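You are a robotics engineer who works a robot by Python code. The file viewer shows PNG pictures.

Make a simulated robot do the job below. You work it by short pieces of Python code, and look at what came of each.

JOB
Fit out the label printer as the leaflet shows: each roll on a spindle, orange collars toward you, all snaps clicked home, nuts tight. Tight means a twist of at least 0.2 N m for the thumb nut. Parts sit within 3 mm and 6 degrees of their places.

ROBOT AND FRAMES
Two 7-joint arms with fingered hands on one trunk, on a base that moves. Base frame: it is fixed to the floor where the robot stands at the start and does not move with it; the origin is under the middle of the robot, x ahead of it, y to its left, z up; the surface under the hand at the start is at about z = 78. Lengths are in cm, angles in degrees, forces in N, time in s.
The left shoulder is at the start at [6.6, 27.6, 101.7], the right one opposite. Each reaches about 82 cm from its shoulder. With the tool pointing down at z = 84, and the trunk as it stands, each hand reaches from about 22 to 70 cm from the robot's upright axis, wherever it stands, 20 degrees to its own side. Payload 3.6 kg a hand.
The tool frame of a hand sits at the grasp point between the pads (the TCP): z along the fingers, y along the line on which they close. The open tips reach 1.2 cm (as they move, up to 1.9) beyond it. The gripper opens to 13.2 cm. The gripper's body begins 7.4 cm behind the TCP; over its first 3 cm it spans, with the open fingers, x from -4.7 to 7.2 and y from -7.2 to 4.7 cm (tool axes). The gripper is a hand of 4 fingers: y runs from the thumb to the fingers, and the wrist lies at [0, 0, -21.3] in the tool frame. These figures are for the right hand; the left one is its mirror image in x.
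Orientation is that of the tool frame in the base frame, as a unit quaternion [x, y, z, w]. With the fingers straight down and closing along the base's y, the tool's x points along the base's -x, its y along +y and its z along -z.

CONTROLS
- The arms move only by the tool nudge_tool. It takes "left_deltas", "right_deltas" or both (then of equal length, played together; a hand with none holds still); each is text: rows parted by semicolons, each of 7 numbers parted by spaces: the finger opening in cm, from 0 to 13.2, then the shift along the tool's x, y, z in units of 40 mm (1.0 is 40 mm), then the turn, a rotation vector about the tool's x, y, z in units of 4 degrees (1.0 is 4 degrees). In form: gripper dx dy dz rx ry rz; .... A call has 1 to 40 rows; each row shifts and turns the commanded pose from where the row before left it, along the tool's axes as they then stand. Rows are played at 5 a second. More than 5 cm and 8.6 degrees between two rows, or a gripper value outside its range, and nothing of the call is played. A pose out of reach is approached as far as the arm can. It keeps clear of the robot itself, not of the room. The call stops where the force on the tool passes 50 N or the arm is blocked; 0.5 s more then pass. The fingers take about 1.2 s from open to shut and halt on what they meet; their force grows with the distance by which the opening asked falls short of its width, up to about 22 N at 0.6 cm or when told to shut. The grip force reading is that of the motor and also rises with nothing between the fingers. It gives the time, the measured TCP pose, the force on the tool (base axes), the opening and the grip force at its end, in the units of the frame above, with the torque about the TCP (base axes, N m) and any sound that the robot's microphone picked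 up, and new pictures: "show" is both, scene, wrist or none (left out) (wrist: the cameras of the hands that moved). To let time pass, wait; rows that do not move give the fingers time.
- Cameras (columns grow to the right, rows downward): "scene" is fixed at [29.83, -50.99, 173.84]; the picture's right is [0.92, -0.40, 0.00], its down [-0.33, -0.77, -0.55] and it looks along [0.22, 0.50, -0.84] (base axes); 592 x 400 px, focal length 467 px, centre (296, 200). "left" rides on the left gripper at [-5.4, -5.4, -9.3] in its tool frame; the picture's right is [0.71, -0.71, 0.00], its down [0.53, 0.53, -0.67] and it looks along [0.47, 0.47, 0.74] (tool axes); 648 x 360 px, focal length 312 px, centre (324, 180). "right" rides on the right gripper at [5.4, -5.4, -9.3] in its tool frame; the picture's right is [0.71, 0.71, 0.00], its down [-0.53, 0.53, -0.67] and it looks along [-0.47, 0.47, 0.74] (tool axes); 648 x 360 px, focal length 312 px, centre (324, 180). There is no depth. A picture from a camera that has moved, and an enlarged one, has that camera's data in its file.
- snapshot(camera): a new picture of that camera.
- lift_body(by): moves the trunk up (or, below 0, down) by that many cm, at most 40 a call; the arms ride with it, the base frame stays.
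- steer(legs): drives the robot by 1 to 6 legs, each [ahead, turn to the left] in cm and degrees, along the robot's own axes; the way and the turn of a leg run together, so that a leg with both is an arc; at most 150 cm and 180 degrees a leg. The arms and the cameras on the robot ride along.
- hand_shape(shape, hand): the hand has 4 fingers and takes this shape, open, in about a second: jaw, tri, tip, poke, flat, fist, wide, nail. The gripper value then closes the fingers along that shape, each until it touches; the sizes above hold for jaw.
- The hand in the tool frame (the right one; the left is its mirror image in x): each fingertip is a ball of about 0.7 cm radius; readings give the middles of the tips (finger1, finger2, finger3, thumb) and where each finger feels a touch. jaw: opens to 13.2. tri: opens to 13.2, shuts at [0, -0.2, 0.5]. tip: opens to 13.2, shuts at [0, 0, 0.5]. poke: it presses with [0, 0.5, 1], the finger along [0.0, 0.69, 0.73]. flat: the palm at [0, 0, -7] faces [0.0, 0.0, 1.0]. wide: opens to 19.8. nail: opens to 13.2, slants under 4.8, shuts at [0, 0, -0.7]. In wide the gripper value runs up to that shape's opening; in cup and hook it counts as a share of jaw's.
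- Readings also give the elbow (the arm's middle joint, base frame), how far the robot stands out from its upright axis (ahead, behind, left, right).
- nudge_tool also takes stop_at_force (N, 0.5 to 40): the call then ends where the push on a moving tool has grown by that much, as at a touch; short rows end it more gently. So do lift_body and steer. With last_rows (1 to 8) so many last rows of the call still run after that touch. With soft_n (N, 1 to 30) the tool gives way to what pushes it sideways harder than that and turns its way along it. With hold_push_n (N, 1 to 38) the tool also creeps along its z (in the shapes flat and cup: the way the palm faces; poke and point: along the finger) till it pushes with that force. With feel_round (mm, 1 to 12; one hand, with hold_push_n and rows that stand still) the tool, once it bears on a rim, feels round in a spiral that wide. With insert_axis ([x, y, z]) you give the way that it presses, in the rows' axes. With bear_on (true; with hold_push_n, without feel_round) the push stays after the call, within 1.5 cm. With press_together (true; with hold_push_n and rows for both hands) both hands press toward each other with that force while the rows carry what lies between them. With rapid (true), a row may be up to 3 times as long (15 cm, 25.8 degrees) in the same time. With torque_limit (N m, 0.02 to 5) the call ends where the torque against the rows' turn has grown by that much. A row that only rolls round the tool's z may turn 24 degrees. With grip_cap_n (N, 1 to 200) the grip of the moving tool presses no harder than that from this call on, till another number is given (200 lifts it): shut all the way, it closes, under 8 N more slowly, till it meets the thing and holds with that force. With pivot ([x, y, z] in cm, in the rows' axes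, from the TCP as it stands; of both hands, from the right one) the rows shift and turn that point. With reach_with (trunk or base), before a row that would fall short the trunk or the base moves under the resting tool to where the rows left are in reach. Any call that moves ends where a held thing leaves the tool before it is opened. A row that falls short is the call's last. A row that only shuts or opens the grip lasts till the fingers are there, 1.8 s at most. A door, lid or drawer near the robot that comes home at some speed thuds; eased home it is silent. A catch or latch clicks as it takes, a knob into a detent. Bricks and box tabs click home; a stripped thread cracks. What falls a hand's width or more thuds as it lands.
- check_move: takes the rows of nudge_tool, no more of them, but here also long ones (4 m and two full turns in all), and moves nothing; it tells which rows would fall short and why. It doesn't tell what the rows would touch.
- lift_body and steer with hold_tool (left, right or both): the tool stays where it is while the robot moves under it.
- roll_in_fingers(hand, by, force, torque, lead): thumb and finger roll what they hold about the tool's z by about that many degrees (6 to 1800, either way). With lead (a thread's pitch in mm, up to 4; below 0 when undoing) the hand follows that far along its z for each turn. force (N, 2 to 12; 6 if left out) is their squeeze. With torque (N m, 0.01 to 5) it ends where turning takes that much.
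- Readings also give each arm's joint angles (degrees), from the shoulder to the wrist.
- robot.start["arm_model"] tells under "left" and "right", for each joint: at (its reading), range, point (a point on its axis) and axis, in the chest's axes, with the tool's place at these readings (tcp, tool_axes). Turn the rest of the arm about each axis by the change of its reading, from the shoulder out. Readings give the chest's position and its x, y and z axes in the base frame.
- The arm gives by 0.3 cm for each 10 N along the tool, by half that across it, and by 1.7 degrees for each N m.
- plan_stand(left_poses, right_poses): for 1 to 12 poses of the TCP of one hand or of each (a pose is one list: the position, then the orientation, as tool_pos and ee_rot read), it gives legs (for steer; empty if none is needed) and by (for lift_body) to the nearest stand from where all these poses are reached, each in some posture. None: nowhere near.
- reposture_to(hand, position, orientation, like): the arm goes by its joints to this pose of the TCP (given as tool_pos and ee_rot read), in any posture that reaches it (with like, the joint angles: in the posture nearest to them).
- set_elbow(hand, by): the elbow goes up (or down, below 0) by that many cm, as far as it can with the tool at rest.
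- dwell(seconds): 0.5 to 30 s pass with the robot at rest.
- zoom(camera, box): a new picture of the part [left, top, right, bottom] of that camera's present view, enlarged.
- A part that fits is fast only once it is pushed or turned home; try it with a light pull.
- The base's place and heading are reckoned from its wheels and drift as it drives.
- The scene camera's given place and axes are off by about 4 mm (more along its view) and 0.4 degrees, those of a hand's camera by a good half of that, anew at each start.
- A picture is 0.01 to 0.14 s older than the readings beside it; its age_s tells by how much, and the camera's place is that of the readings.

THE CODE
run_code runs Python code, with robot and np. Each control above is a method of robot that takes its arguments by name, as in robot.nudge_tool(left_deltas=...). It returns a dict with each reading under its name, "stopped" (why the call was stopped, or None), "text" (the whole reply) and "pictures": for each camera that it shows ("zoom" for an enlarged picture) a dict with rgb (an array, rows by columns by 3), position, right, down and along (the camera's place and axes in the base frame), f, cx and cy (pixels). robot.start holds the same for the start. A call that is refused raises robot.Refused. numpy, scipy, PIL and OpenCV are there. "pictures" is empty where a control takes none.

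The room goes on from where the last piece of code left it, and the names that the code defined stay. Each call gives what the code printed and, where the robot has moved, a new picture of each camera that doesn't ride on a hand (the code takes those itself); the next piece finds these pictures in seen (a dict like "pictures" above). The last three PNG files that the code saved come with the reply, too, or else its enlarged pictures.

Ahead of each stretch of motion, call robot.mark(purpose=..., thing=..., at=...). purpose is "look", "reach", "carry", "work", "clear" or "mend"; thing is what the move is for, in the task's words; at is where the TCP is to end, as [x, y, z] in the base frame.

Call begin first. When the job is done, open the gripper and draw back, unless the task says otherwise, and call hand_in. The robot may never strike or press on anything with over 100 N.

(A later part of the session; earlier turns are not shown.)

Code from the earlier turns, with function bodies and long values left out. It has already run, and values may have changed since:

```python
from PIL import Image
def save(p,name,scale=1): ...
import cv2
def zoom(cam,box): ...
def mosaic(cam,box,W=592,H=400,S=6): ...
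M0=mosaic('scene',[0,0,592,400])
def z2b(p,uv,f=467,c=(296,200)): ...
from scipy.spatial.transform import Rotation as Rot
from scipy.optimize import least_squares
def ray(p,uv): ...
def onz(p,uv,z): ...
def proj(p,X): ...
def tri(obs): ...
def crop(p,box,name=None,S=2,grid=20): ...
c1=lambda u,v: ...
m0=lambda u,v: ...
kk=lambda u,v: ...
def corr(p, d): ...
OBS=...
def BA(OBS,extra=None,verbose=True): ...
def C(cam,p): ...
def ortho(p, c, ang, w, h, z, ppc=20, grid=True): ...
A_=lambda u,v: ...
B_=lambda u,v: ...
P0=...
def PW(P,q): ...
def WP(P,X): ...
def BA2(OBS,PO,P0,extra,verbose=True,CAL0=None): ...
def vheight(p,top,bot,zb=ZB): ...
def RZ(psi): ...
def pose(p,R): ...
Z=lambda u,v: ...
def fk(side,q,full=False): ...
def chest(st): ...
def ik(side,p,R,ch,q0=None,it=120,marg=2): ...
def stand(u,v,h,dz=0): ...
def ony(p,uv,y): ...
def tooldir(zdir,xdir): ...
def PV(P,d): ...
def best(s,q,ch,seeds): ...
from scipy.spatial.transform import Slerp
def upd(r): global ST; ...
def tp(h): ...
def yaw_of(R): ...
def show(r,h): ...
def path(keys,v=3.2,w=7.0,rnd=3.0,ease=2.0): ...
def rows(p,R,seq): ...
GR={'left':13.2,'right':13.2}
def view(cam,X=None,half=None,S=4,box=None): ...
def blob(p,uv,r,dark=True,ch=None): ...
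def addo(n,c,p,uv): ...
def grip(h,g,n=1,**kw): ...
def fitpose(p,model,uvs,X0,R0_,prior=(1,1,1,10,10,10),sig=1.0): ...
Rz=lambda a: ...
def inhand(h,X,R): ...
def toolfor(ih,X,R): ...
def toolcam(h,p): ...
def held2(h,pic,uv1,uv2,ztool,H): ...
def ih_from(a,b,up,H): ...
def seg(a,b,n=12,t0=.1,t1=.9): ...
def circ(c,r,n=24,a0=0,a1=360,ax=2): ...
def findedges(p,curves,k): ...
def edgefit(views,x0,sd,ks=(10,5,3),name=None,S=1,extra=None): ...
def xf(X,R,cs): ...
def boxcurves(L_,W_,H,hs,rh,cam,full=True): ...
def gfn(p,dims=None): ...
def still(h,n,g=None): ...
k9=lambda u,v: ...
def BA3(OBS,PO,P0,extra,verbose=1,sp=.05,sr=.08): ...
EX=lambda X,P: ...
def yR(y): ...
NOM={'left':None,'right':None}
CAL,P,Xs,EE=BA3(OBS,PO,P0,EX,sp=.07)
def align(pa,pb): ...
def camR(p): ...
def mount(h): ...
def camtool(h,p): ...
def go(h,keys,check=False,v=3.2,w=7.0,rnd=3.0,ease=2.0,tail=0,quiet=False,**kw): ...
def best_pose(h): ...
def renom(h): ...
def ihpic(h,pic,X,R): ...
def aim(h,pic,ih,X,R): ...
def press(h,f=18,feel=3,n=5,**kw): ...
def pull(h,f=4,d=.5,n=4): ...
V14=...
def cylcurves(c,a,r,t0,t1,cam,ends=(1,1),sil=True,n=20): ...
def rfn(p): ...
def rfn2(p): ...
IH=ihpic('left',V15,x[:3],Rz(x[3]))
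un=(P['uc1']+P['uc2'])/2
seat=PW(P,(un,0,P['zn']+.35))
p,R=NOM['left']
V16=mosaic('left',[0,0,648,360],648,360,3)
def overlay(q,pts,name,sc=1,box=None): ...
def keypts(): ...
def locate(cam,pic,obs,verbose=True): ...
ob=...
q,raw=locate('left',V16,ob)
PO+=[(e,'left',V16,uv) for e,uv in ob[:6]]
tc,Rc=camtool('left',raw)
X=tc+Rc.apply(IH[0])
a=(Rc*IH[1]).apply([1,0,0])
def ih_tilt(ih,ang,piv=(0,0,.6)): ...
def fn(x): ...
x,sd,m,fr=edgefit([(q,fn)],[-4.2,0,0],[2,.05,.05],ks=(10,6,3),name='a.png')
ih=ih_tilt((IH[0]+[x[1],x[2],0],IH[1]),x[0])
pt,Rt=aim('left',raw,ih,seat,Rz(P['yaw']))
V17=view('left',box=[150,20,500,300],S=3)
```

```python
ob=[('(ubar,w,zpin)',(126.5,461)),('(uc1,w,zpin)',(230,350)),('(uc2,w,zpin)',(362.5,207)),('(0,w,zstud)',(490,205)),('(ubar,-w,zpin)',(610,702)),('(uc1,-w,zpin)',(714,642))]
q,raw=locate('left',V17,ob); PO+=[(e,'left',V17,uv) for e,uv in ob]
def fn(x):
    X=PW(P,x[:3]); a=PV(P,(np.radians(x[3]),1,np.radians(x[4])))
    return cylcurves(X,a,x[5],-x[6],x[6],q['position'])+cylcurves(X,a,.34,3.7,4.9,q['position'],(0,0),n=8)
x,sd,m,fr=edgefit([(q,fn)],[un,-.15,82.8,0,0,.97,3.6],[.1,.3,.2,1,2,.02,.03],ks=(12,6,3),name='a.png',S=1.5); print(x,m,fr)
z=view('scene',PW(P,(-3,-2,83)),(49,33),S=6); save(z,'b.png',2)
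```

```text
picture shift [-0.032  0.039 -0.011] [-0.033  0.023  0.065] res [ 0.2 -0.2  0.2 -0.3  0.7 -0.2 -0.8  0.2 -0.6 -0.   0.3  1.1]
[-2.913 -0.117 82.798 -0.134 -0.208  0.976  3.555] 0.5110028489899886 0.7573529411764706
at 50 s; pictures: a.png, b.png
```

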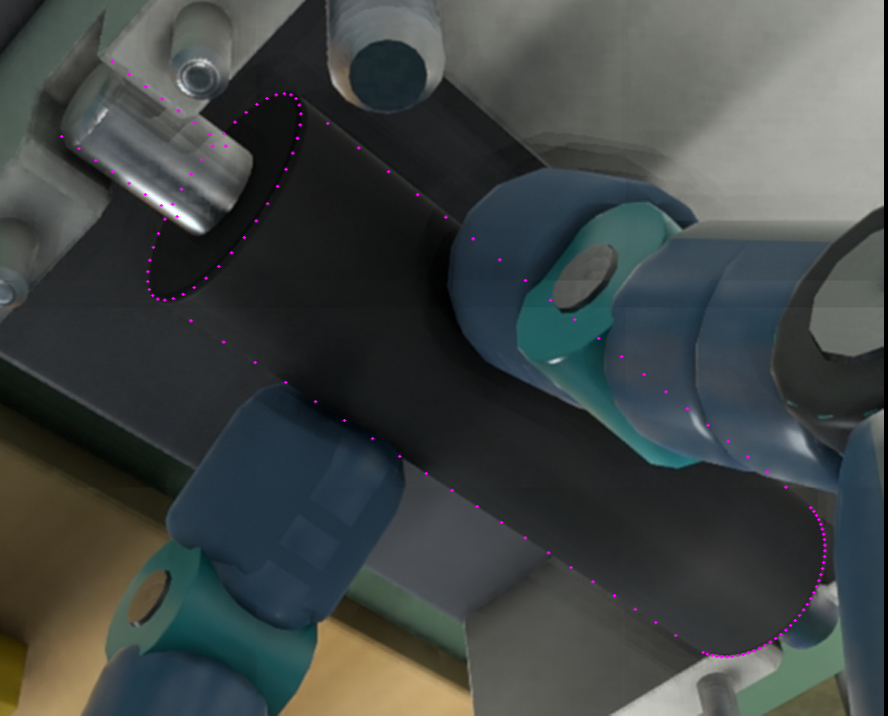

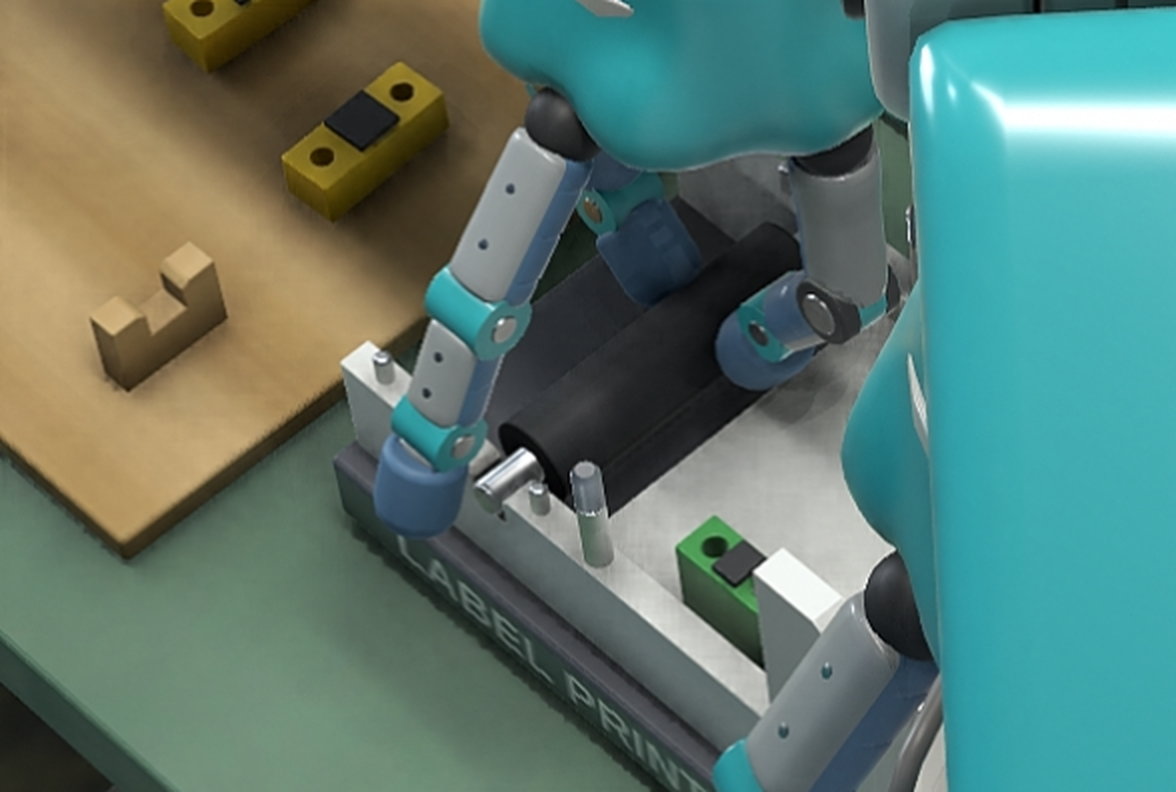

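```python
p,R=NOM['left']
robot.mark(purpose='clear',thing='roller',at=(p+[0,0,5]).tolist())
r=grip('left',2.7); renom('left'); p,R=NOM['left']
y2=(Xs['y2a']+Xs['y2b'])/2; d=Xs['y2a']-Xs['y2b']; ya=np.degrees(np.arctan2(d[1],d[0])); print(y2,ya)
robot.mark(purpose='reach',thing='first yellow cap',at=y2.tolist())
r=go('left',[(p+[0,0,5.5],R,3.0),([y2[0]+.5,y2[1]-1.5,89],RZ(ya-45),6),([y2[0],y2[1],87],RZ(ya-45),8)])
def shape(h,s):
    r=upd(robot.hand_shape(shape=s,hand=h)); GR[h]=13.2; print(s,r[h+'_finger_gap'],r[h+'_fingertips']); return r
shape('left','jaw')
V18=view('left',box=[130,0,520,260],S=3); overlay(C('left',V18),[Xs['y2a'],Xs['y2b'],Xs['y1a']],'a.png')
z=view('scene',PW(P,(-3,0,83)),(49,33),S=6); save(z,'b.png',1.5)
```

```text
t 51.3 stop None | pos [48.9  17.76 83.68] uv [-2.768  1.11 ] yaw 21.59 z [-0.086 -0.031 -0.996] F [-1.0, -0.6, -1.3] T [0.02, 0.04, 0.02] gap 2.73 gf 0.0
   > left_mean force: [-0.27, -0.07, 0.49]
   > right_mean force: [0.22, -0.15, 0.17]
   > left joints allow a turn about the tool's z of: [160.0, -180.0]
   tips [[-9.05, 0.02, -0.49], [-0.03, 2.09, 0.47], [9.43, 0.04, -0.76], [-0.07, -2.1, 0.59]]
[44.499 28.076 80.21 ] 24.83685720038557
t 54.0 stop None | pos [44.57 28.03 86.9 ] uv [-13.912   0.919] yaw -20.51 z [ 0.002 -0.    -1.   ] F [1.0, 0.6, -1.0] T [0.02, 0.01, 0.01] gap 7.95 gf 0.0
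   > left joints allow a turn about the tool's z of: [120.0, -220.0]
   err [ 0.105 -0.011 -0.021] [-0.112 -0.117 -0.283] rows 11 q [83.8, 72.5, -61.5, 111.8, -80.6, 94.8, -51.7]
jaw 13.14 [[-7.26, -0.03, 0.45], [0.03, 7.21, 0.53], [7.39, 0.0, 0.45], [-0.07, -7.2, 0.62]]
at 55 s; pictures: scene, a.png, b.png
```

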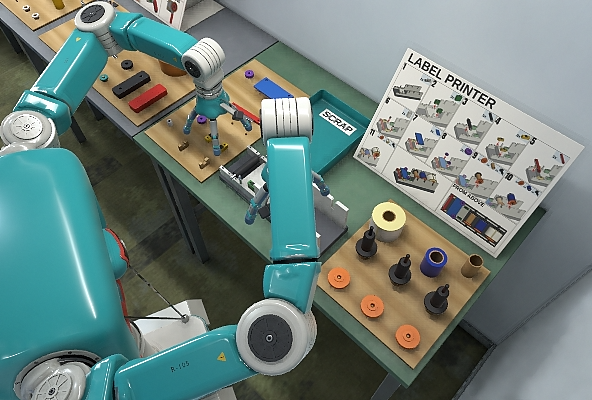

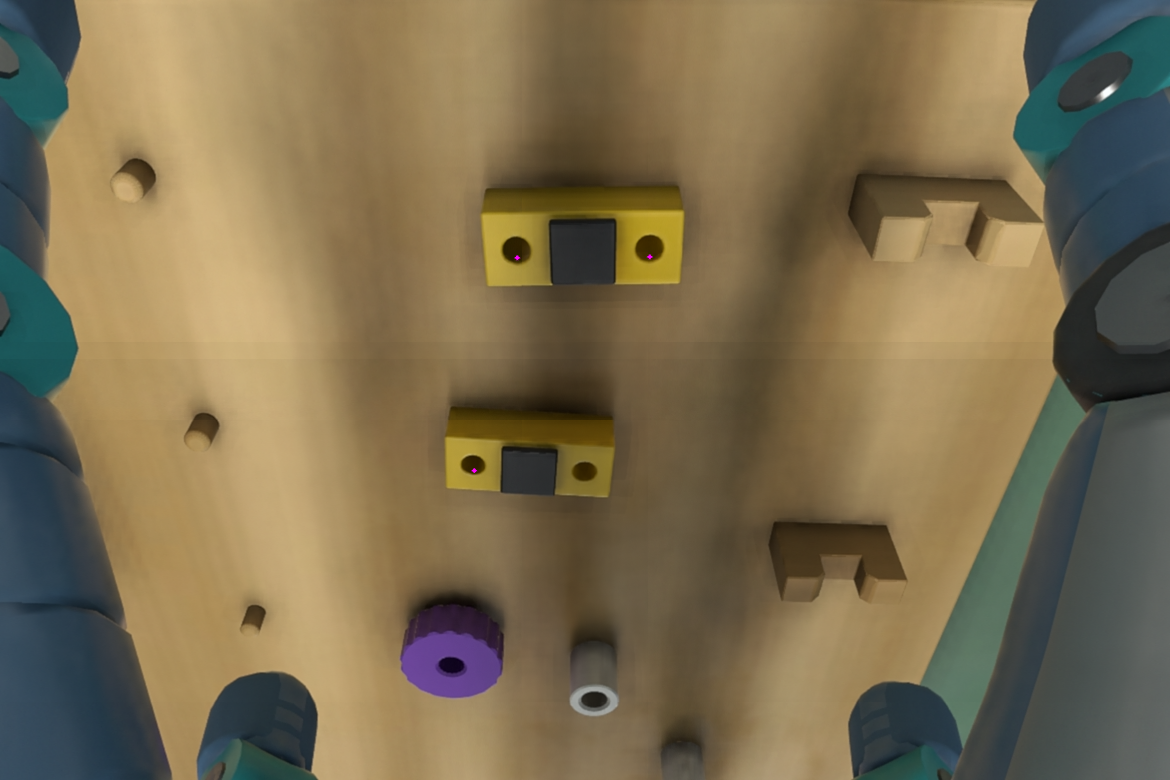

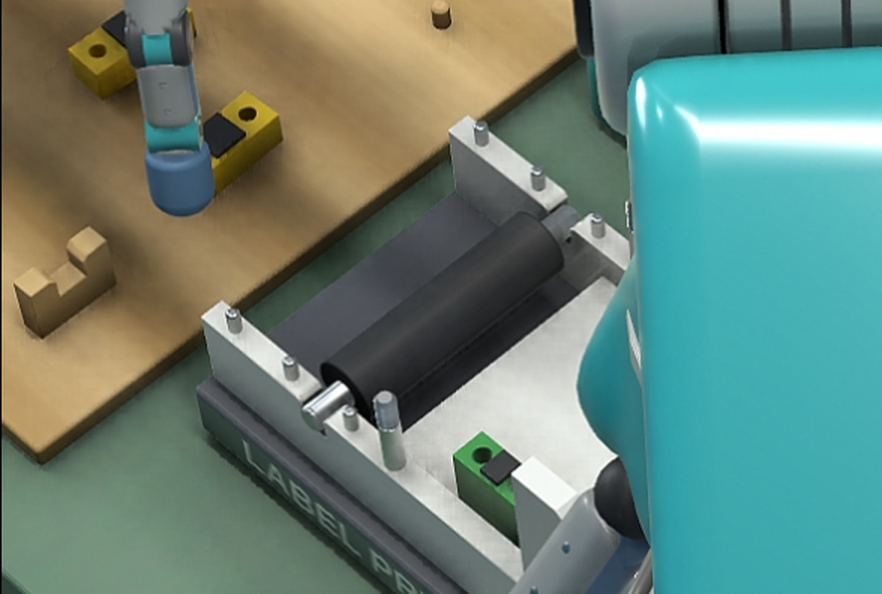

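```python
addo('y2a','left',V18,blob(V18,(516,250),22)); addo('y2b','left',V18,blob(V18,(649,248),22)); addo('y1a','left',V18,blob(V18,(472,464),19))
OBS['y1b']=[('left',V18,blob(V18,(584,470),19)),('scene',M0,blob(M0,c1(854,992),9))]
addo('nut1','left',V18,blob(V18,(451,665),19)); addo('sp1','left',V18,(594.5,699.5))
addo('y2a','left',V16,blob(V16,(612,568),17)); addo('y2b','left',V16,blob(V16,(703,615),16))
addo('y2a','left',V14,blob(V14,k9(1110,116),24)); addo('y2b','left',V14,blob(V14,k9(1016,193),22)); addo('bc2','left',V14,k9(822,435))
CAL,P,Xs,EE=BA3(OBS,PO,P0,EX,sp=.07)
print({n:Xs[n].round(2).tolist() for n in ['nut1','nut2','reda','redb','bla','bc2','y1a','y1b','y2a','y2b','sp1','sp2']}); print(EE[id(V18)])
zq=C('scene',z)
def fn(x):
    X=PW(P,(x[0],x[1],x[2])); a=PV(P,(0,1,0))
    return cylcurves(X,a,.97,-3.56,3.56,zq['position'])
x,sd,m,fr=edgefit([(zq,fn)],[un,-.15,82.78],[.1,.3,.02],ks=(6,3)); print('roller',x,m,fr)
```

```text
scene [ 0.335  0.141 -0.246  0.256  0.468  0.662] +- [0.201 0.181 0.277 0.085 0.098 0.091]
left [ 0.067  0.068  0.131 -0.021  0.06   0.341] +- [0.036 0.124 0.135 0.072 0.083 0.08 ]
right [ 0.247 -0.035 -0.111  0.182 -0.116  0.24 ] +- [0.1   0.136 0.16  0.108 0.105 0.108]
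{'x': 48.88, 'y': 14.75, 'yaw': 21.85, 'w': 4.55, 't': 0.39, 'zl': 83.13, 'zp': 82.11, 'zt': 88.34, 'u0': -7.4, 'ubar': -6.42, 'uc1': -4.1, 'uc2': -1.7, 'zpin': 83.83, 'zstud': 86.02, 'ug1': 2.29, 'ug2': 3.69, 'vg': 3.41, 'zg': 83.14, 'ut': 5.41, 'ue': 25.0, 's1': 7.82, 's2': 13.83, 's3': 21.22, 'sw': 0.47, 'zs': 86.25, 'up0': -1.14, 'up1': 4.99, 'ch': 0.31, 'zn': 82.32, 'nw': 0.44, 'zs3': 85.25, 'gH': 2.41} sd [0.033 0.034 0.094]
outliers [('left', '(up0,-w+t,zp)', [-1.1, 3.1]), ('left', '(s2-sw-ch,-w-t,zt)', [-3.2, -0.2])] last view [-0.006  0.005  0.032 -0.017  0.023  0.036]
{'nut1': [42.92, 39.7, 80.33], 'nut2': [61.2, 51.22, 80.33], 'reda': [52.76, 41.3, 79.97], 'redb': [56.89, 33.16, 79.98], 'bla': [64.5, 45.8, 80.96], 'bc2': [36.4, 20.47, 78.94], 'y1a': [44.63, 33.45, 80.16], 'y1b': [42.37, 32.64, 80.16], 'y2a': [45.58, 28.56, 80.16], 'y2b': [43.41, 27.54, 80.16], 'sp1': [39.1, 39.18, 80.57], 'sp2': [34.7, 42.14, 80.57]}
[ 0.013  0.06   0.048 -0.019  0.001  0.006]
roller [-2.936 -0.133 82.784] 0.5175278416544652 0.625
at 55 s; pictures: none, as the robot has not moved
```

```python
y2=(Xs['y2a']+Xs['y2b'])/2; d=Xs['y2a']-Xs['y2b']; ya=np.degrees(np.arctan2(d[1],d[0])); print(y2,ya)
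raw=corr(V18,EE[id(V18)]); tcur=camtool('left',raw)[0]; print('NOM-true',NOM['left'][0]-tcur)
g=np.r_[y2[:2],80.33]+.6*(NOM['left'][0]-tcur)
robot.mark(purpose='reach',thing='first yellow cap',at=g.tolist())
r=go('left',[(g+[0,0,3],RZ(ya-45),5.5),(g,RZ(ya-45),4.4)],v=1.5,tail=1)
V19=view('left',box=[200,80,450,260],S=4); save(V19,'a.png')
```

```text
[44.493 28.048 80.161] 25.117731361134343
NOM-true [-0.002 -0.125 -0.05 ]
t 57.0 stop None | pos [44.5  27.93 80.1 ] uv [-13.865   0.837] yaw -19.70 z [-0.001 -0.004 -1.   ] F [-0.3, 0.5, -0.5] T [0.0, -0.01, 0.01] gap 4.7 gf 0.1
   > left joints allow a turn about the tool's z of: [120.0, -220.0]
   err [ 0.031  0.064 -0.141] [-0.153  0.081  0.146] rows 8 q [78.1, 71.1, -66.3, 113.3, -87.5, 87.5, -50.6]
at 57 s; pictures: scene, a.png
```

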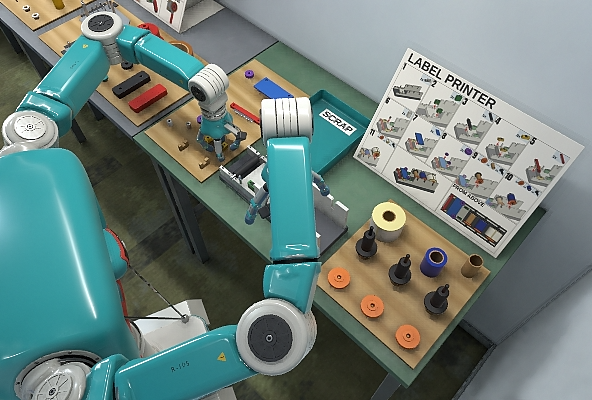

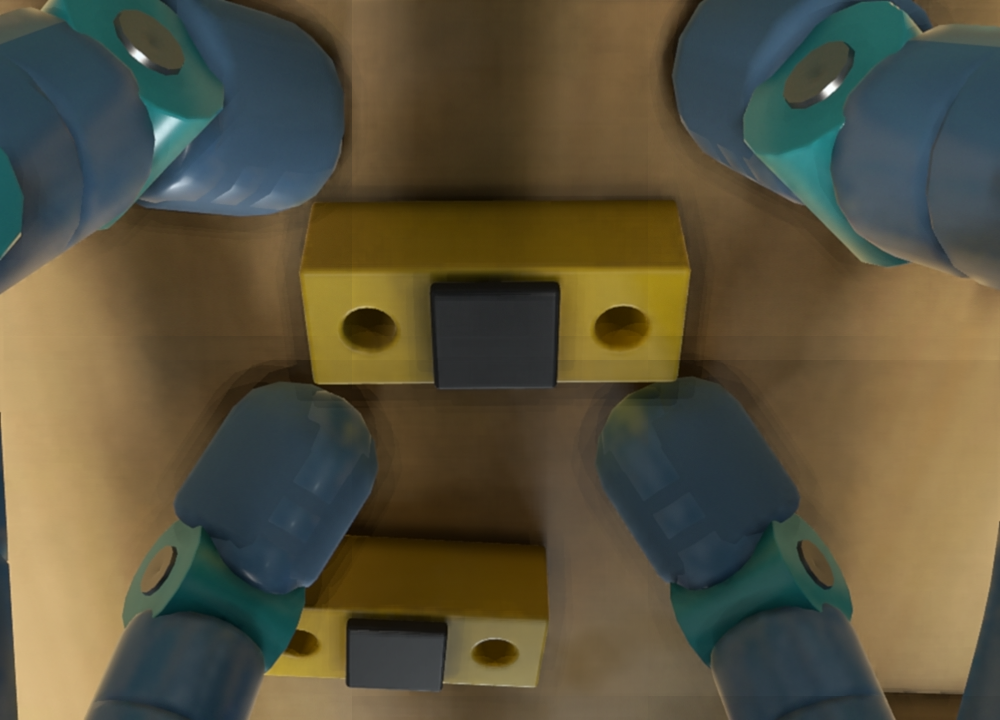

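```python
addo('y2a','left',V19,(369.5,328.5)); addo('y2b','left',V19,(621,326.5)); addo('y1b','left',V19,(494,652))
r=grip('left',0,1,grip_cap_n=16)
V20=view('left',box=[200,80,450,260],S=4); save(V20,'a.png')
```

```text
t 58.6 stop None | pos [44.5  27.93 80.11] uv [-13.865   0.837] yaw -19.70 z [-0.001 -0.004 -1.   ] F [-0.1, -0.4, -0.1] T [-0.01, -0.02, -0.01] gap 2.17 gf 16.4
   > left_mean force: [0.11, -0.01, 0.31]
   > left_touch: [[-1.28, 0.25, 0.68], [-0.33, 1.29, 0.5], [1.29, -0.38, 0.89], [0.22, -1.23, 0.69]]
   > right_mean force: [-0.01, -0.06, -0.2]
   > left joints allow a turn about the tool's z of: [120.0, -220.0]
   tips [[-1.54, 0.0, 0.44], [0.03, 1.51, 0.3], [1.47, -0.05, 0.24], [0.0, -1.38, 0.37]]
at 59 s; pictures: scene, a.png
```

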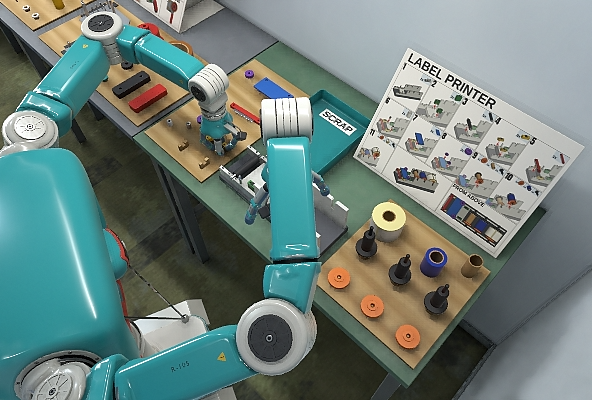

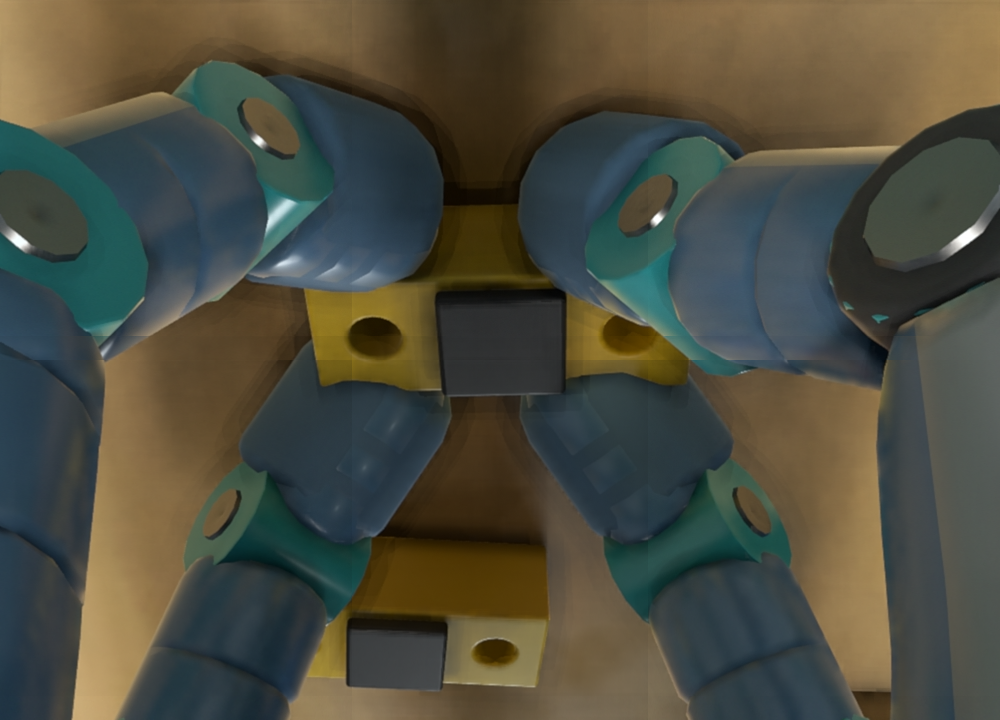

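```python
CAL,P,Xs,EE=BA3(OBS,PO,P0,EX,sp=.07,verbose=0); print(CAL['left'])
raw=corr(V19,EE[id(V19)]); tg,Rg=camtool('left',raw); print(tg,NOM['left'][0])
qq=dict(V20); qq.update({k:raw[k] for k in('position','right','down','along')}); q=C('left',qq)
zt=Xs['y2a'][2]+.03; a,b=onz(q,(375.5,337),zt),onz(q,(628,335.3),zt); print(a,b,np.linalg.norm(a-b))
YH=1.2; d=a-b
IH=ihpic('left',qq,(a+b)/2-[0,0,YH],Rz(np.degrees(np.arctan2(d[1],d[0])))); print(IH[0])
NOM['left']=((NOM['left'][0]+tg)/2,NOM['left'][1])
seat=PW(P,(un,P['w'],P['zl'])); pt,Rt=toolfor(IH,seat,Rz(P['yaw']+90)); print(pt,yaw_of(Rt))
p,R=NOM['left']
robot.mark(purpose='carry',thing='first yellow cap',at=pt.tolist())
r=go('left',[(p+[0,0,4],R),([p[0]+2,p[1]-2,88.5],RZ(15)),([pt[0]-.5,pt[1]+1,89],Rt),([pt[0],pt[1],88],Rt)])
V21=view('left',box=[170,20,480,260],S=4); overlay(C('left',V21),keypts(),'a.png'); print(proj(C('left',V21),np.array(keypts())).round(0).tolist())
```

```text
[ 0.068  0.068  0.13  -0.02   0.06   0.341]
[44.539 28.137 80.214] [44.501 27.993 80.258]
[45.495 28.61  80.191] [43.312 27.584 80.191] 2.4119104205906328
[ 0.112 -0.081  1.224]
[51.995 19.27  84.36 ] 66.90594377934947
t 62.5 stop None | pos [52.05 19.28 87.89] uv [-3.027  4.624] yaw 66.74 z [ 0.  0. -1.] F [-0.8, 0.4, -0.6] T [0.0, -0.03, -0.04] gap 2.07 gf 16.0
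   > left_touch: [[-1.32, 0.3, 0.72], [-0.26, 1.32, 0.59], [1.19, -0.32, 0.93], [0.32, -1.29, 0.64]]
   > left joints allow a turn about the tool's z of: [200.0, -140.0]
   err [-0.018  0.037 -0.07 ] [ 0.178  0.096 -0.112] rows 17 q [94.0, 52.6, -68.9, 89.8, -82.5, 95.4, 34.5]
[[417.0, 840.0], [333.0, 357.0], [555.0, 839.0], [527.0, 356.0], [697.0, 839.0], [727.0, 355.0], [814.0, 949.0], [901.0, 456.0]]
at 62 s; pictures: scene, a.png
```

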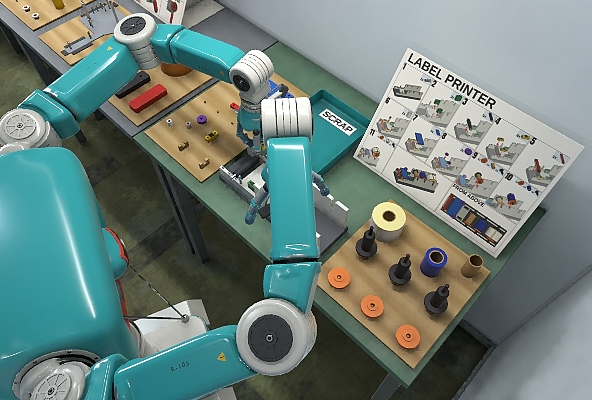

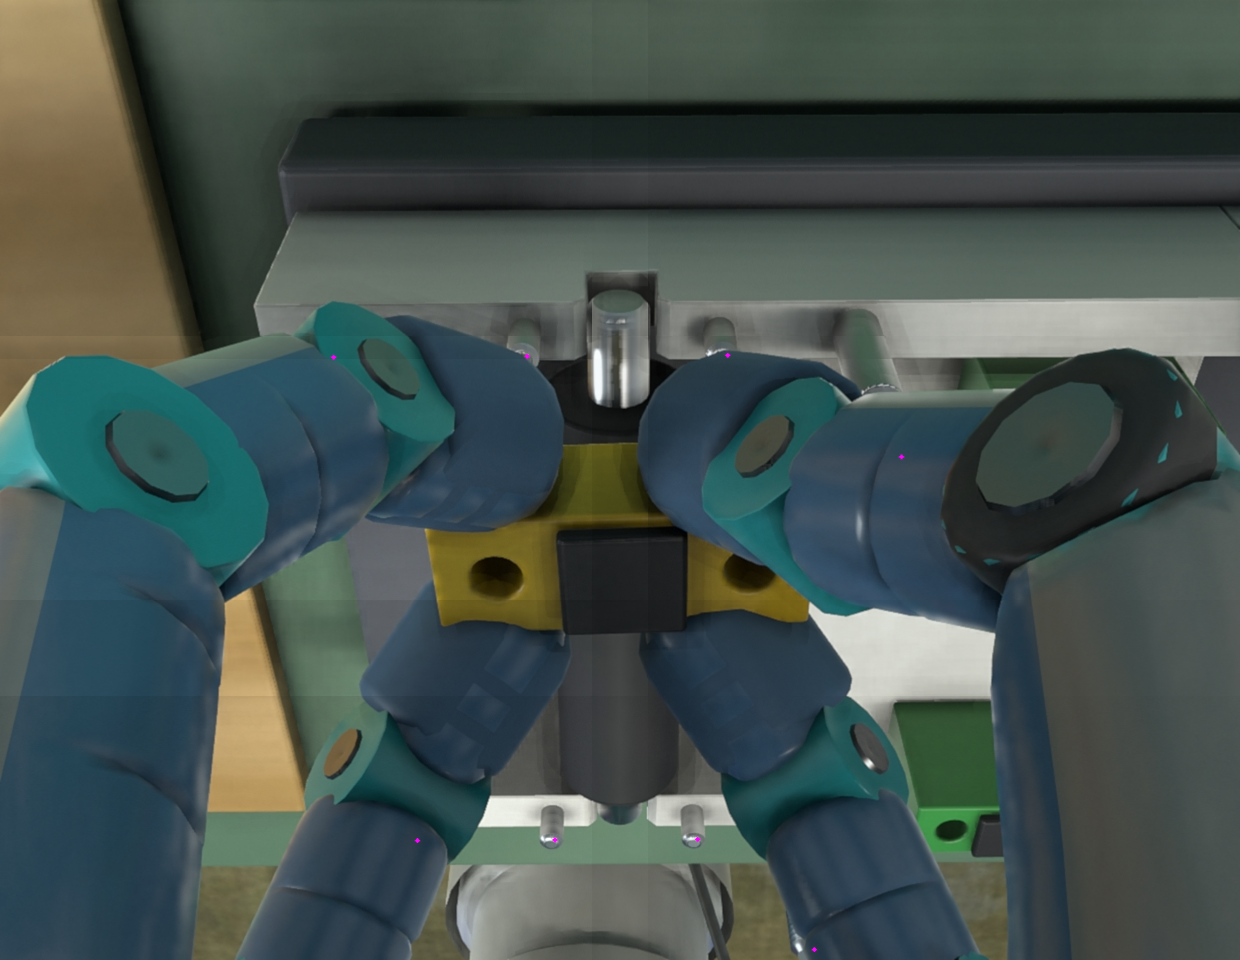

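```python
ob=[('(uc1,-w,zpin)',(550.5,841)),('(uc2,-w,zpin)',(692,840)),('((uc1+uc2)/2-nw,w+t,zn)',(585.5,272)),('((uc1+uc2)/2+nw,w+t,zn)',(657.5,271)),('(u0,w+t,zl)',(254,303)),('(ug1,-vg,zp+gH)',(951,830))]
q,raw=locate('left',V21,ob); PO+=[(e,'left',V21,uv) for e,uv in ob]
seat=PW(P,((P['uc1']+P['uc2'])/2,P['w'],P['zl']))
pt,Rt=aim('left',raw,IH,seat,Rz(P['yaw']+90)); print(pt,yaw_of(Rt))
robot.mark(purpose='carry',thing='first yellow cap',at=pt.tolist())
r=go('left',[(pt+[0,0,2.5],Rt),(pt+[0,0,.95],Rt)],v=1.4)
robot.mark(purpose='work',thing='first yellow cap',at=pt.tolist())
r=press('left',18,3); print(NOM['left'][0]-pt)
V22=view('left',box=[170,40,480,260],S=3); save(V22,'a.png')
```

```text
picture shift [ 0.053 -0.031 -0.006] [ 0.011  0.037 -0.05 ] res [ 0.2  0.3  1.   0.6  0.9 -0.3 -0.7  0.3 -0.4 -0.1 -0.4 -0.9]
[52.021 19.258 84.376] 66.90594377934947
t 63.8 stop None | pos [52.07 19.15 85.41] uv [-2.898  4.594] yaw 66.74 z [ 0.007 -0.003 -1.   ] F [0.3, -0.3, -0.6] T [0.0, 0.02, -0.01] gap 2.08 gf 15.9
   > left_touch: [[-1.38, 0.31, 0.65], [-0.27, 1.3, 0.59], [1.25, -0.33, 0.92], [0.3, -1.29, 0.7]]
   > left joints allow a turn about the tool's z of: [200.0, -140.0]
   err [ 0.019 -0.031  0.044] [-0.006 -0.217 -0.17 ] rows 4 q [91.4, 52.3, -69.8, 91.0, -84.6, 92.8, 34.9]
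t 67.7 stop stopped in row 5 (left hand): it sank and bears again, or is held from two sides; the commanded pose is now the measured one | pos [52.05 19.29 84.28] uv [-3.036  4.627] yaw 67.32 z [-0.071 -0.066 -0.995] F [-2.8, 0.5, 2.0] T [-0.01, 0.03, -0.04] gap 2.15 gf 15.9
   > left_mean force: [-0.48, 0.42, 7.68]
   > left_touch: [[-1.29, 0.24, 0.79], [-0.24, 1.33, 0.61], [1.31, -0.28, 0.86], [0.31, -1.32, 0.78]]
   > right_mean force: [0.06, 0.02, -0.11]
   > left joints allow a turn about the tool's z of: [200.0, -140.0]
   > the left tool went since the first touch: [-0.02, 0.03, -0.61]
   > stopped in row 5 (left hand): it sank and bears again, or is held from two sides; the commanded pose is now the measured one
   moved [-0.02  0.14 -1.13]
[-0.032  0.008 -0.063]
at 68 s; pictures: scene, a.png
```

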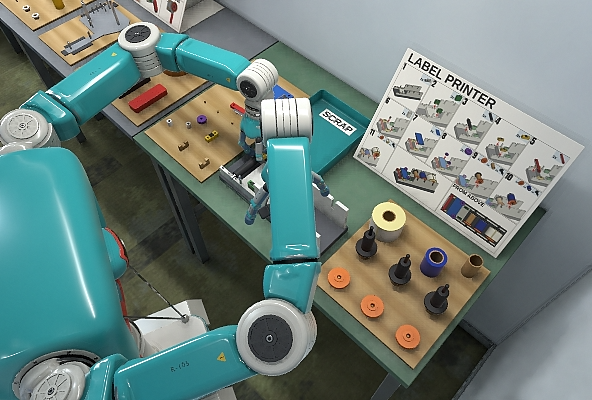

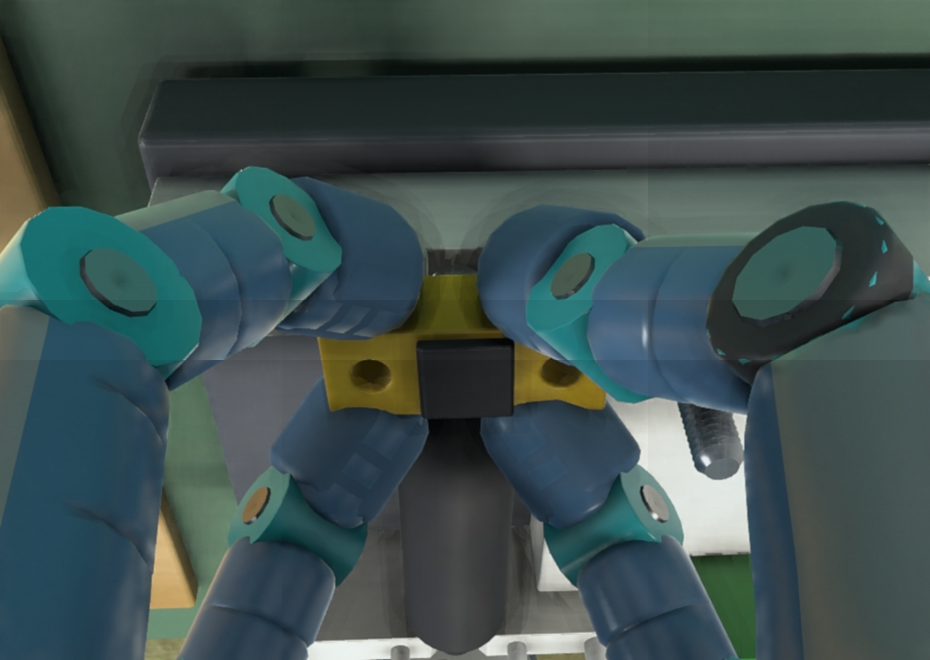

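```python
V23=view('left',box=[220,70,430,270],S=5); q=C('left',V23)
tc,Rc=camtool('left',V23); X=tc+Rc.apply(IH[0]); Rp_=Rc*IH[1]
print('cap underside',WP(P,X),'seat',WP(P,seat),'up',Rp_.apply([0,0,1]))
overlay(q,[PW(P,(un+du,P['w']+dv,z)) for du in(-1.75,-.44,.44,1.75) for dv,z in((.39,P['zl']),(.39,P['zn']),(.67,P['zl']),(.67,P['zl']+1.2))]+keypts(),'a.png')
z=view('scene',PW(P,(-3,3,83)),(49,33),S=6); save(z,'b.png',2)
```

```text
cap underside [-2.858  4.364 83.136] seat [-2.904  4.548 83.136] up [0.072 0.064 0.995]
at 68 s; pictures: a.png, b.png
```

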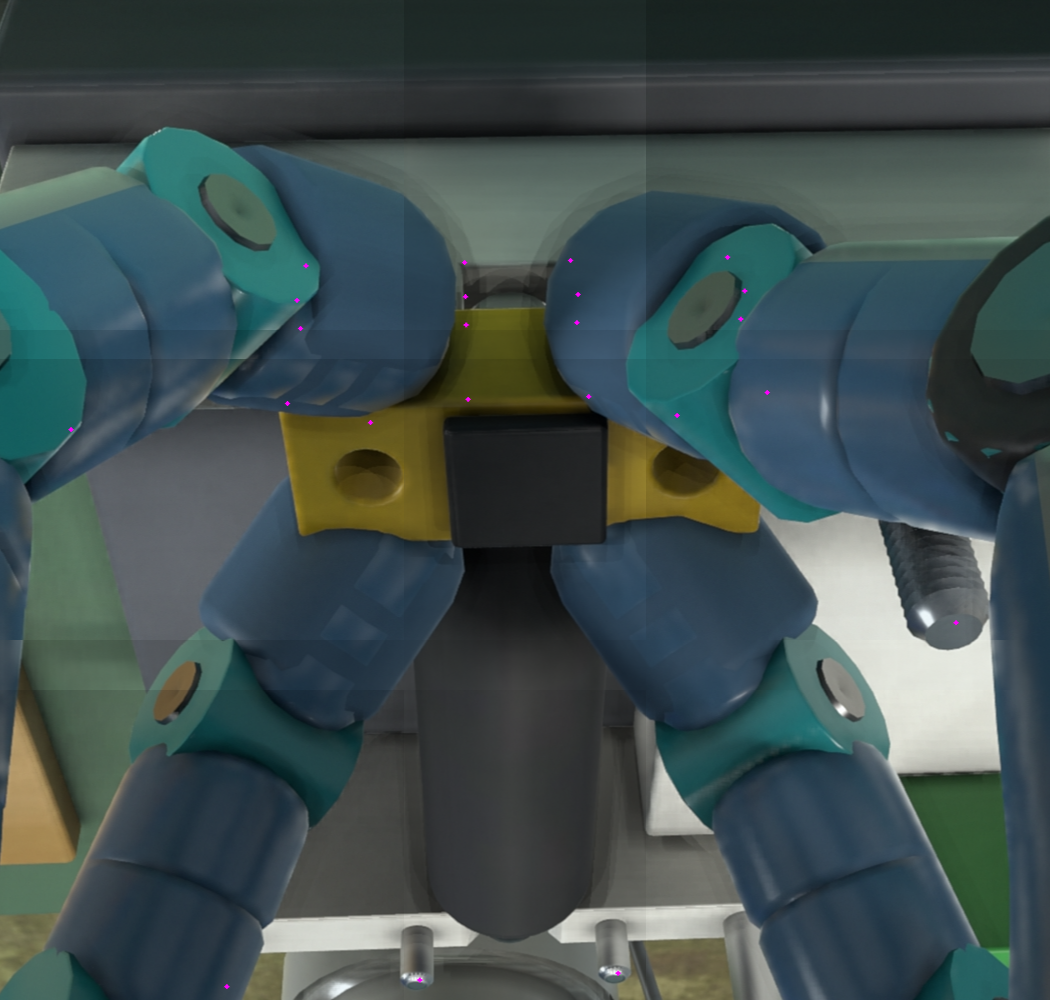

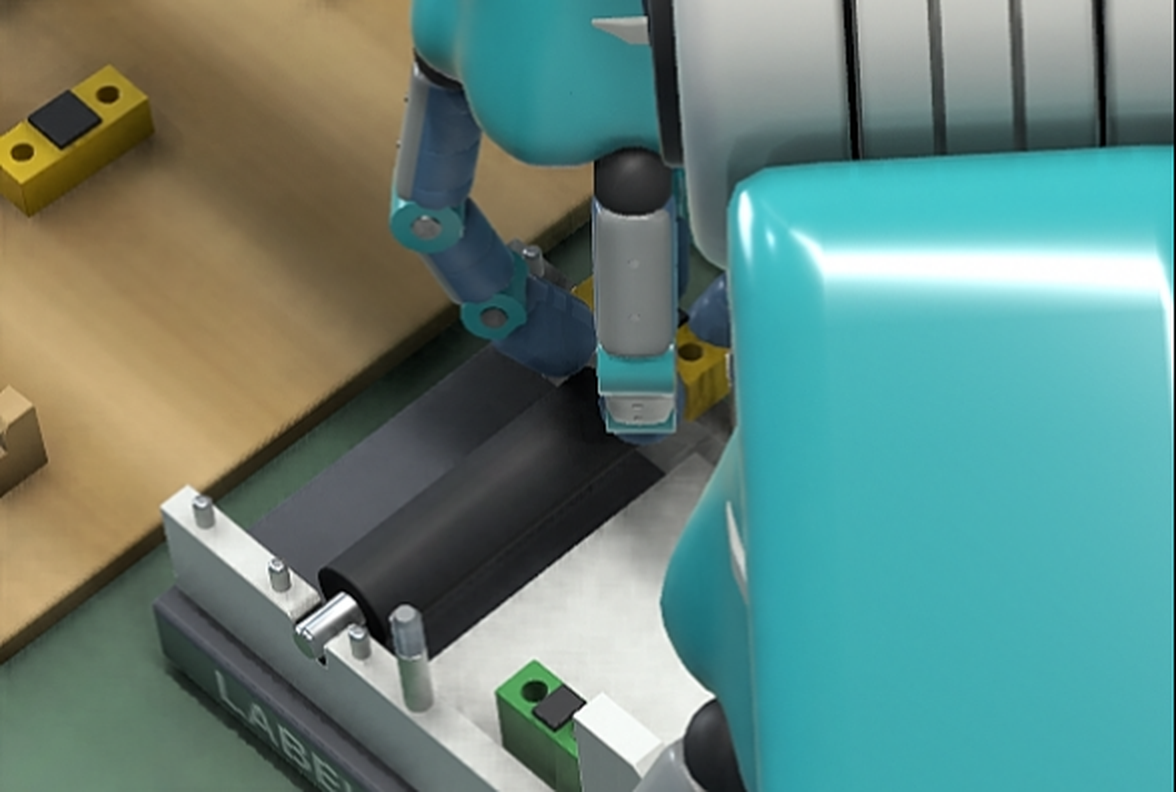

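```python
p,R=NOM['left']; n=4
seq=[(p+(np.r_[pt[:2],p[2]]-p)*(i+1)/n,Slerp([0,1],Rot.concatenate([R,Rt]))((i+1)/n),0) for i in range(n)]; seq+=[seq[-1]]*8
r=upd(robot.nudge_tool(left_deltas=rows(p,R,seq),hold_push_n=26)); show(r,'left'); renom('left'); print(NOM['left'][0]-pt)
V23=view('left',box=[220,70,430,270],S=5); q=C('left',V23)
overlay(q,[PW(P,(un+du,P['w']+dv,z)) for du in(-1.75,-.44,.44,1.75) for dv,z in((.39,P['zl']),(.39,P['zn']),(.67,P['zl']),(.67,P['zl']+1.2))]+keypts(),'a.png',.8)
```

```text
t 70.3 stop None | pos [51.99 19.21 84.27] uv [-2.984  4.542] yaw 67.25 z [ 0.001 -0.009 -1.   ] F [-4.2, 3.6, 25.0] T [-0.13, 0.36, 0.0] gap 2.16 gf 15.9
   > left_mean force: [-4.0, 3.6, 25.75]
   > left_touch: [[-1.29, 0.28, 0.61], [0.02, 1.36, 0.88], [1.26, -0.05, 0.87], [0.19, -1.24, 0.7]]
   > right_mean force: [0.0, 0.06, -0.07]
   > left joints allow a turn about the tool's z of: [200.0, -140.0]
[-0.024 -0.037 -0.056]
at 70 s; pictures: scene, a.png
```

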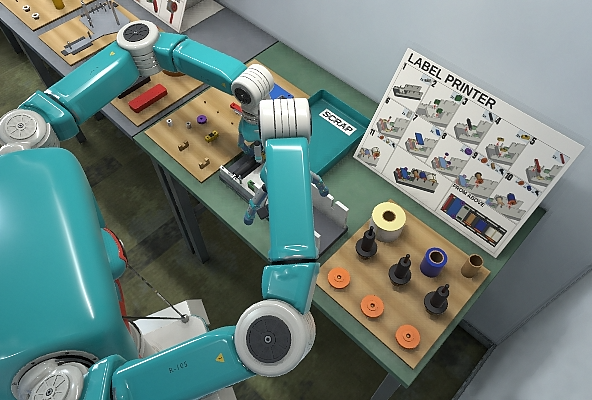

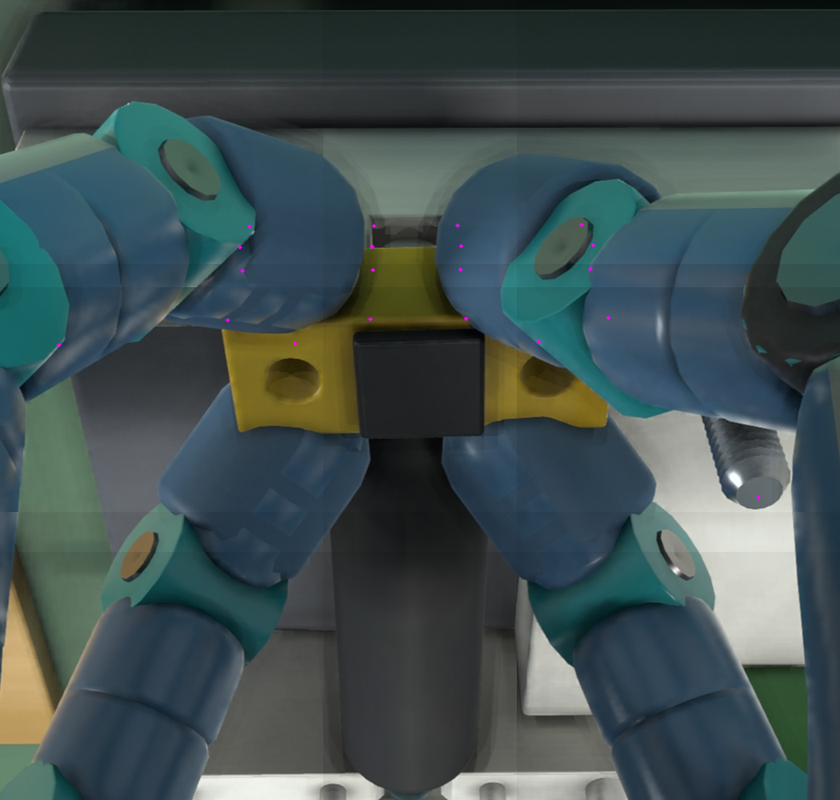

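```python
robot.mark(purpose='mend',thing='first yellow cap',at=(pt+[0,0,.1]).tolist())
r=upd(robot.nudge_tool(left_deltas='0 0 0 -0.04 0 0 0; 0 0 0 0 0 0 0; 0 0 0 0 0 0 0')); show(r,'left'); renom('left'); print(NOM['left'][0]-pt)
```

```text
t 71.0 stop None | pos [51.99 19.21 84.28] uv [-2.984  4.542] yaw 67.25 z [-0.    -0.007 -1.   ] F [-4.0, 2.6, 22.0] T [-0.1, 0.29, -0.01] gap 2.16 gf 15.8
   > left_mean force: [-3.19, 3.45, 21.46]
   > left_touch: [[-1.25, 0.36, 0.68], [-0.17, 1.33, 0.72], [1.29, 0.0, 0.84], [0.26, -1.3, 0.75]]
   > right_mean force: [0.44, 0.01, -0.02]
   > left joints allow a turn about the tool's z of: [200.0, -140.0]
[-0.019 -0.033 -0.043]
at 71 s; pictures: scene
```

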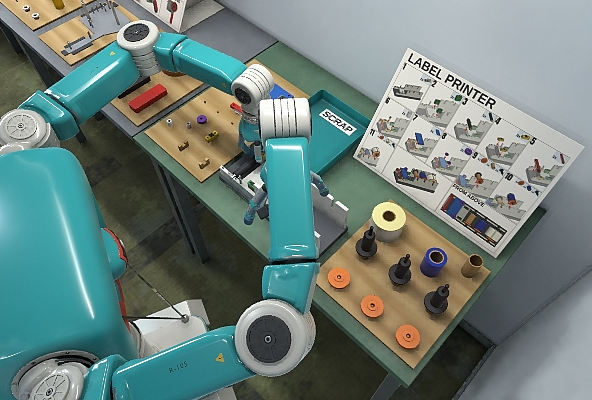

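```python
r=upd(robot.nudge_tool(left_deltas='0 0 0 -0.1 0 0 0; 0 0 0 -0.1 0 0 0; 0 0 0 0 0 0 0; 3.2 0 0 0 0 0 0')); GR['left']=3.2; show(r,'left'); renom('left'); print(NOM['left'][0]-pt)
over=np.r_[seat[:2],86.5]
r=go('left',[(np.r_[pt[:2],86.3],Rt,3.2),(over,Rt,2.0)],v=1.2)
r=grip('left',0)
V24=view('left',box=[220,70,430,270],S=4); q=C('left',V24)
overlay(q,[PW(P,(un+du,P['w']+dv,z)) for du in(-1.75,-.44,.44,1.75) for dv,z in((.39,P['zl']),(.39,P['zn']),(.67,P['zl']),(.67,P['zl']+1.2))]+keypts(),'a.png',1)
```

```text
t 72.7 stop None | pos [52.05 19.14 84.04] uv [-2.897  4.572] yaw 67.16 z [ 0.001 -0.002 -1.   ] F [0.1, 0.2, -1.1] T [0.01, 0.0, 0.01] gap 3.1 gf 0.0
   > left_mean force: [-1.9, 0.28, 4.15]
   > right_mean force: [0.08, 0.14, -0.06]
   > left joints allow a turn about the tool's z of: [200.0, -140.0]
[ 0.016 -0.178 -0.345]
t 74.1 stop None | pos [52.01 19.08 86.42] uv [-2.856  4.512] yaw 66.74 z [ 0.007 -0.003 -1.   ] F [-0.7, -0.4, 0.4] T [0.0, 0.0, -0.02] gap 2.14 gf 0.0
   > left joints allow a turn about the tool's z of: [200.0, -140.0]
   err [-0.064 -0.002 -0.079] [-0.085 -0.321 -0.182] rows 5 q [92.2, 52.5, -69.0, 90.7, -84.0, 93.9, 34.8]
t 75.4 stop None | pos [52.01 19.07 86.37] uv [-2.846  4.508] yaw 66.74 z [ 0.007 -0.003 -1.   ] F [-1.1, -0.4, 0.0] T [-0.02, 0.02, -0.02] gap 0.01 gf 15.9
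   > left_mean force: [-0.22, -0.3, -0.06]
   > right_mean force: [0.16, -0.08, -0.18]
   > left joints allow a turn about the tool's z of: [200.0, -140.0]
   tips [[-0.58, 0.0, 0.65], [-0.02, 0.61, 0.62], [0.57, -0.02, 0.68], [-0.04, -0.56, 0.58]]
at 75 s; pictures: scene, a.png
```

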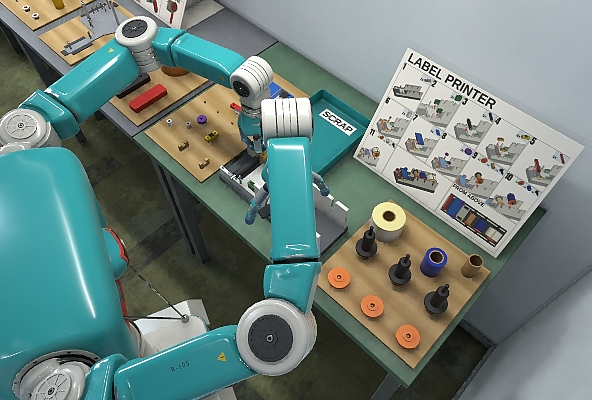

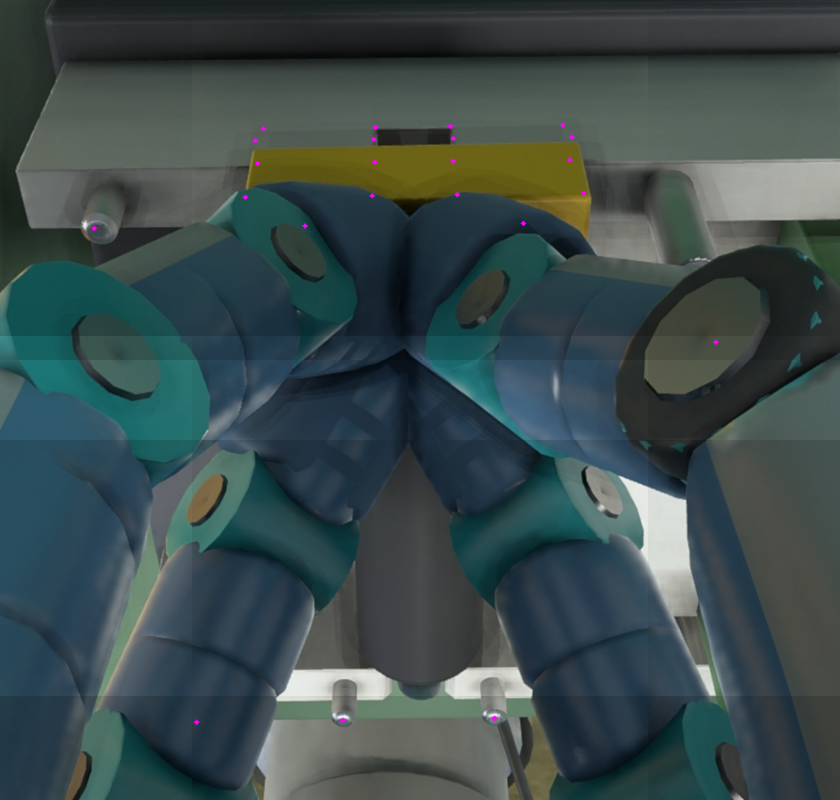

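```python
robot.mark(purpose='work',thing='first yellow cap',at=[seat[0],seat[1],85.7])
r=go('left',[(NOM['left'][0]-[0,0,1.6],Rt,0)],v=.3,ease=1,stop_at_force=20)
V25=view('left',box=[220,70,430,270],S=4); q=C('left',V25)
overlay(q,[PW(P,(un+du,P['w']+dv,z)) for du in(-1.75,-.44,.44,1.75) for dv,z in((.39,P['zl']),(.39,P['zn']),(.67,P['zl']),(.67,P['zl']+1.2))]+keypts(),'a.png',1)
```

```text
t 77.0 stop None | pos [52.03 19.18 85.86] uv [-2.941  4.568] yaw 66.74 z [ 0.007 -0.003 -1.   ] F [-2.3, 1.9, 20.3] T [0.04, 0.0, 0.0] gap 0.01 gf 16.1
   > left joints allow a turn about the tool's z of: [200.0, -140.0]
   > heard: snap
   err [-0.026  0.055  1.014] [-0.092 -0.278 -0.154] rows 7 q [91.5, 52.2, -69.2, 90.6, -84.5, 93.4, 34.7]
at 77 s; pictures: scene, a.png
```

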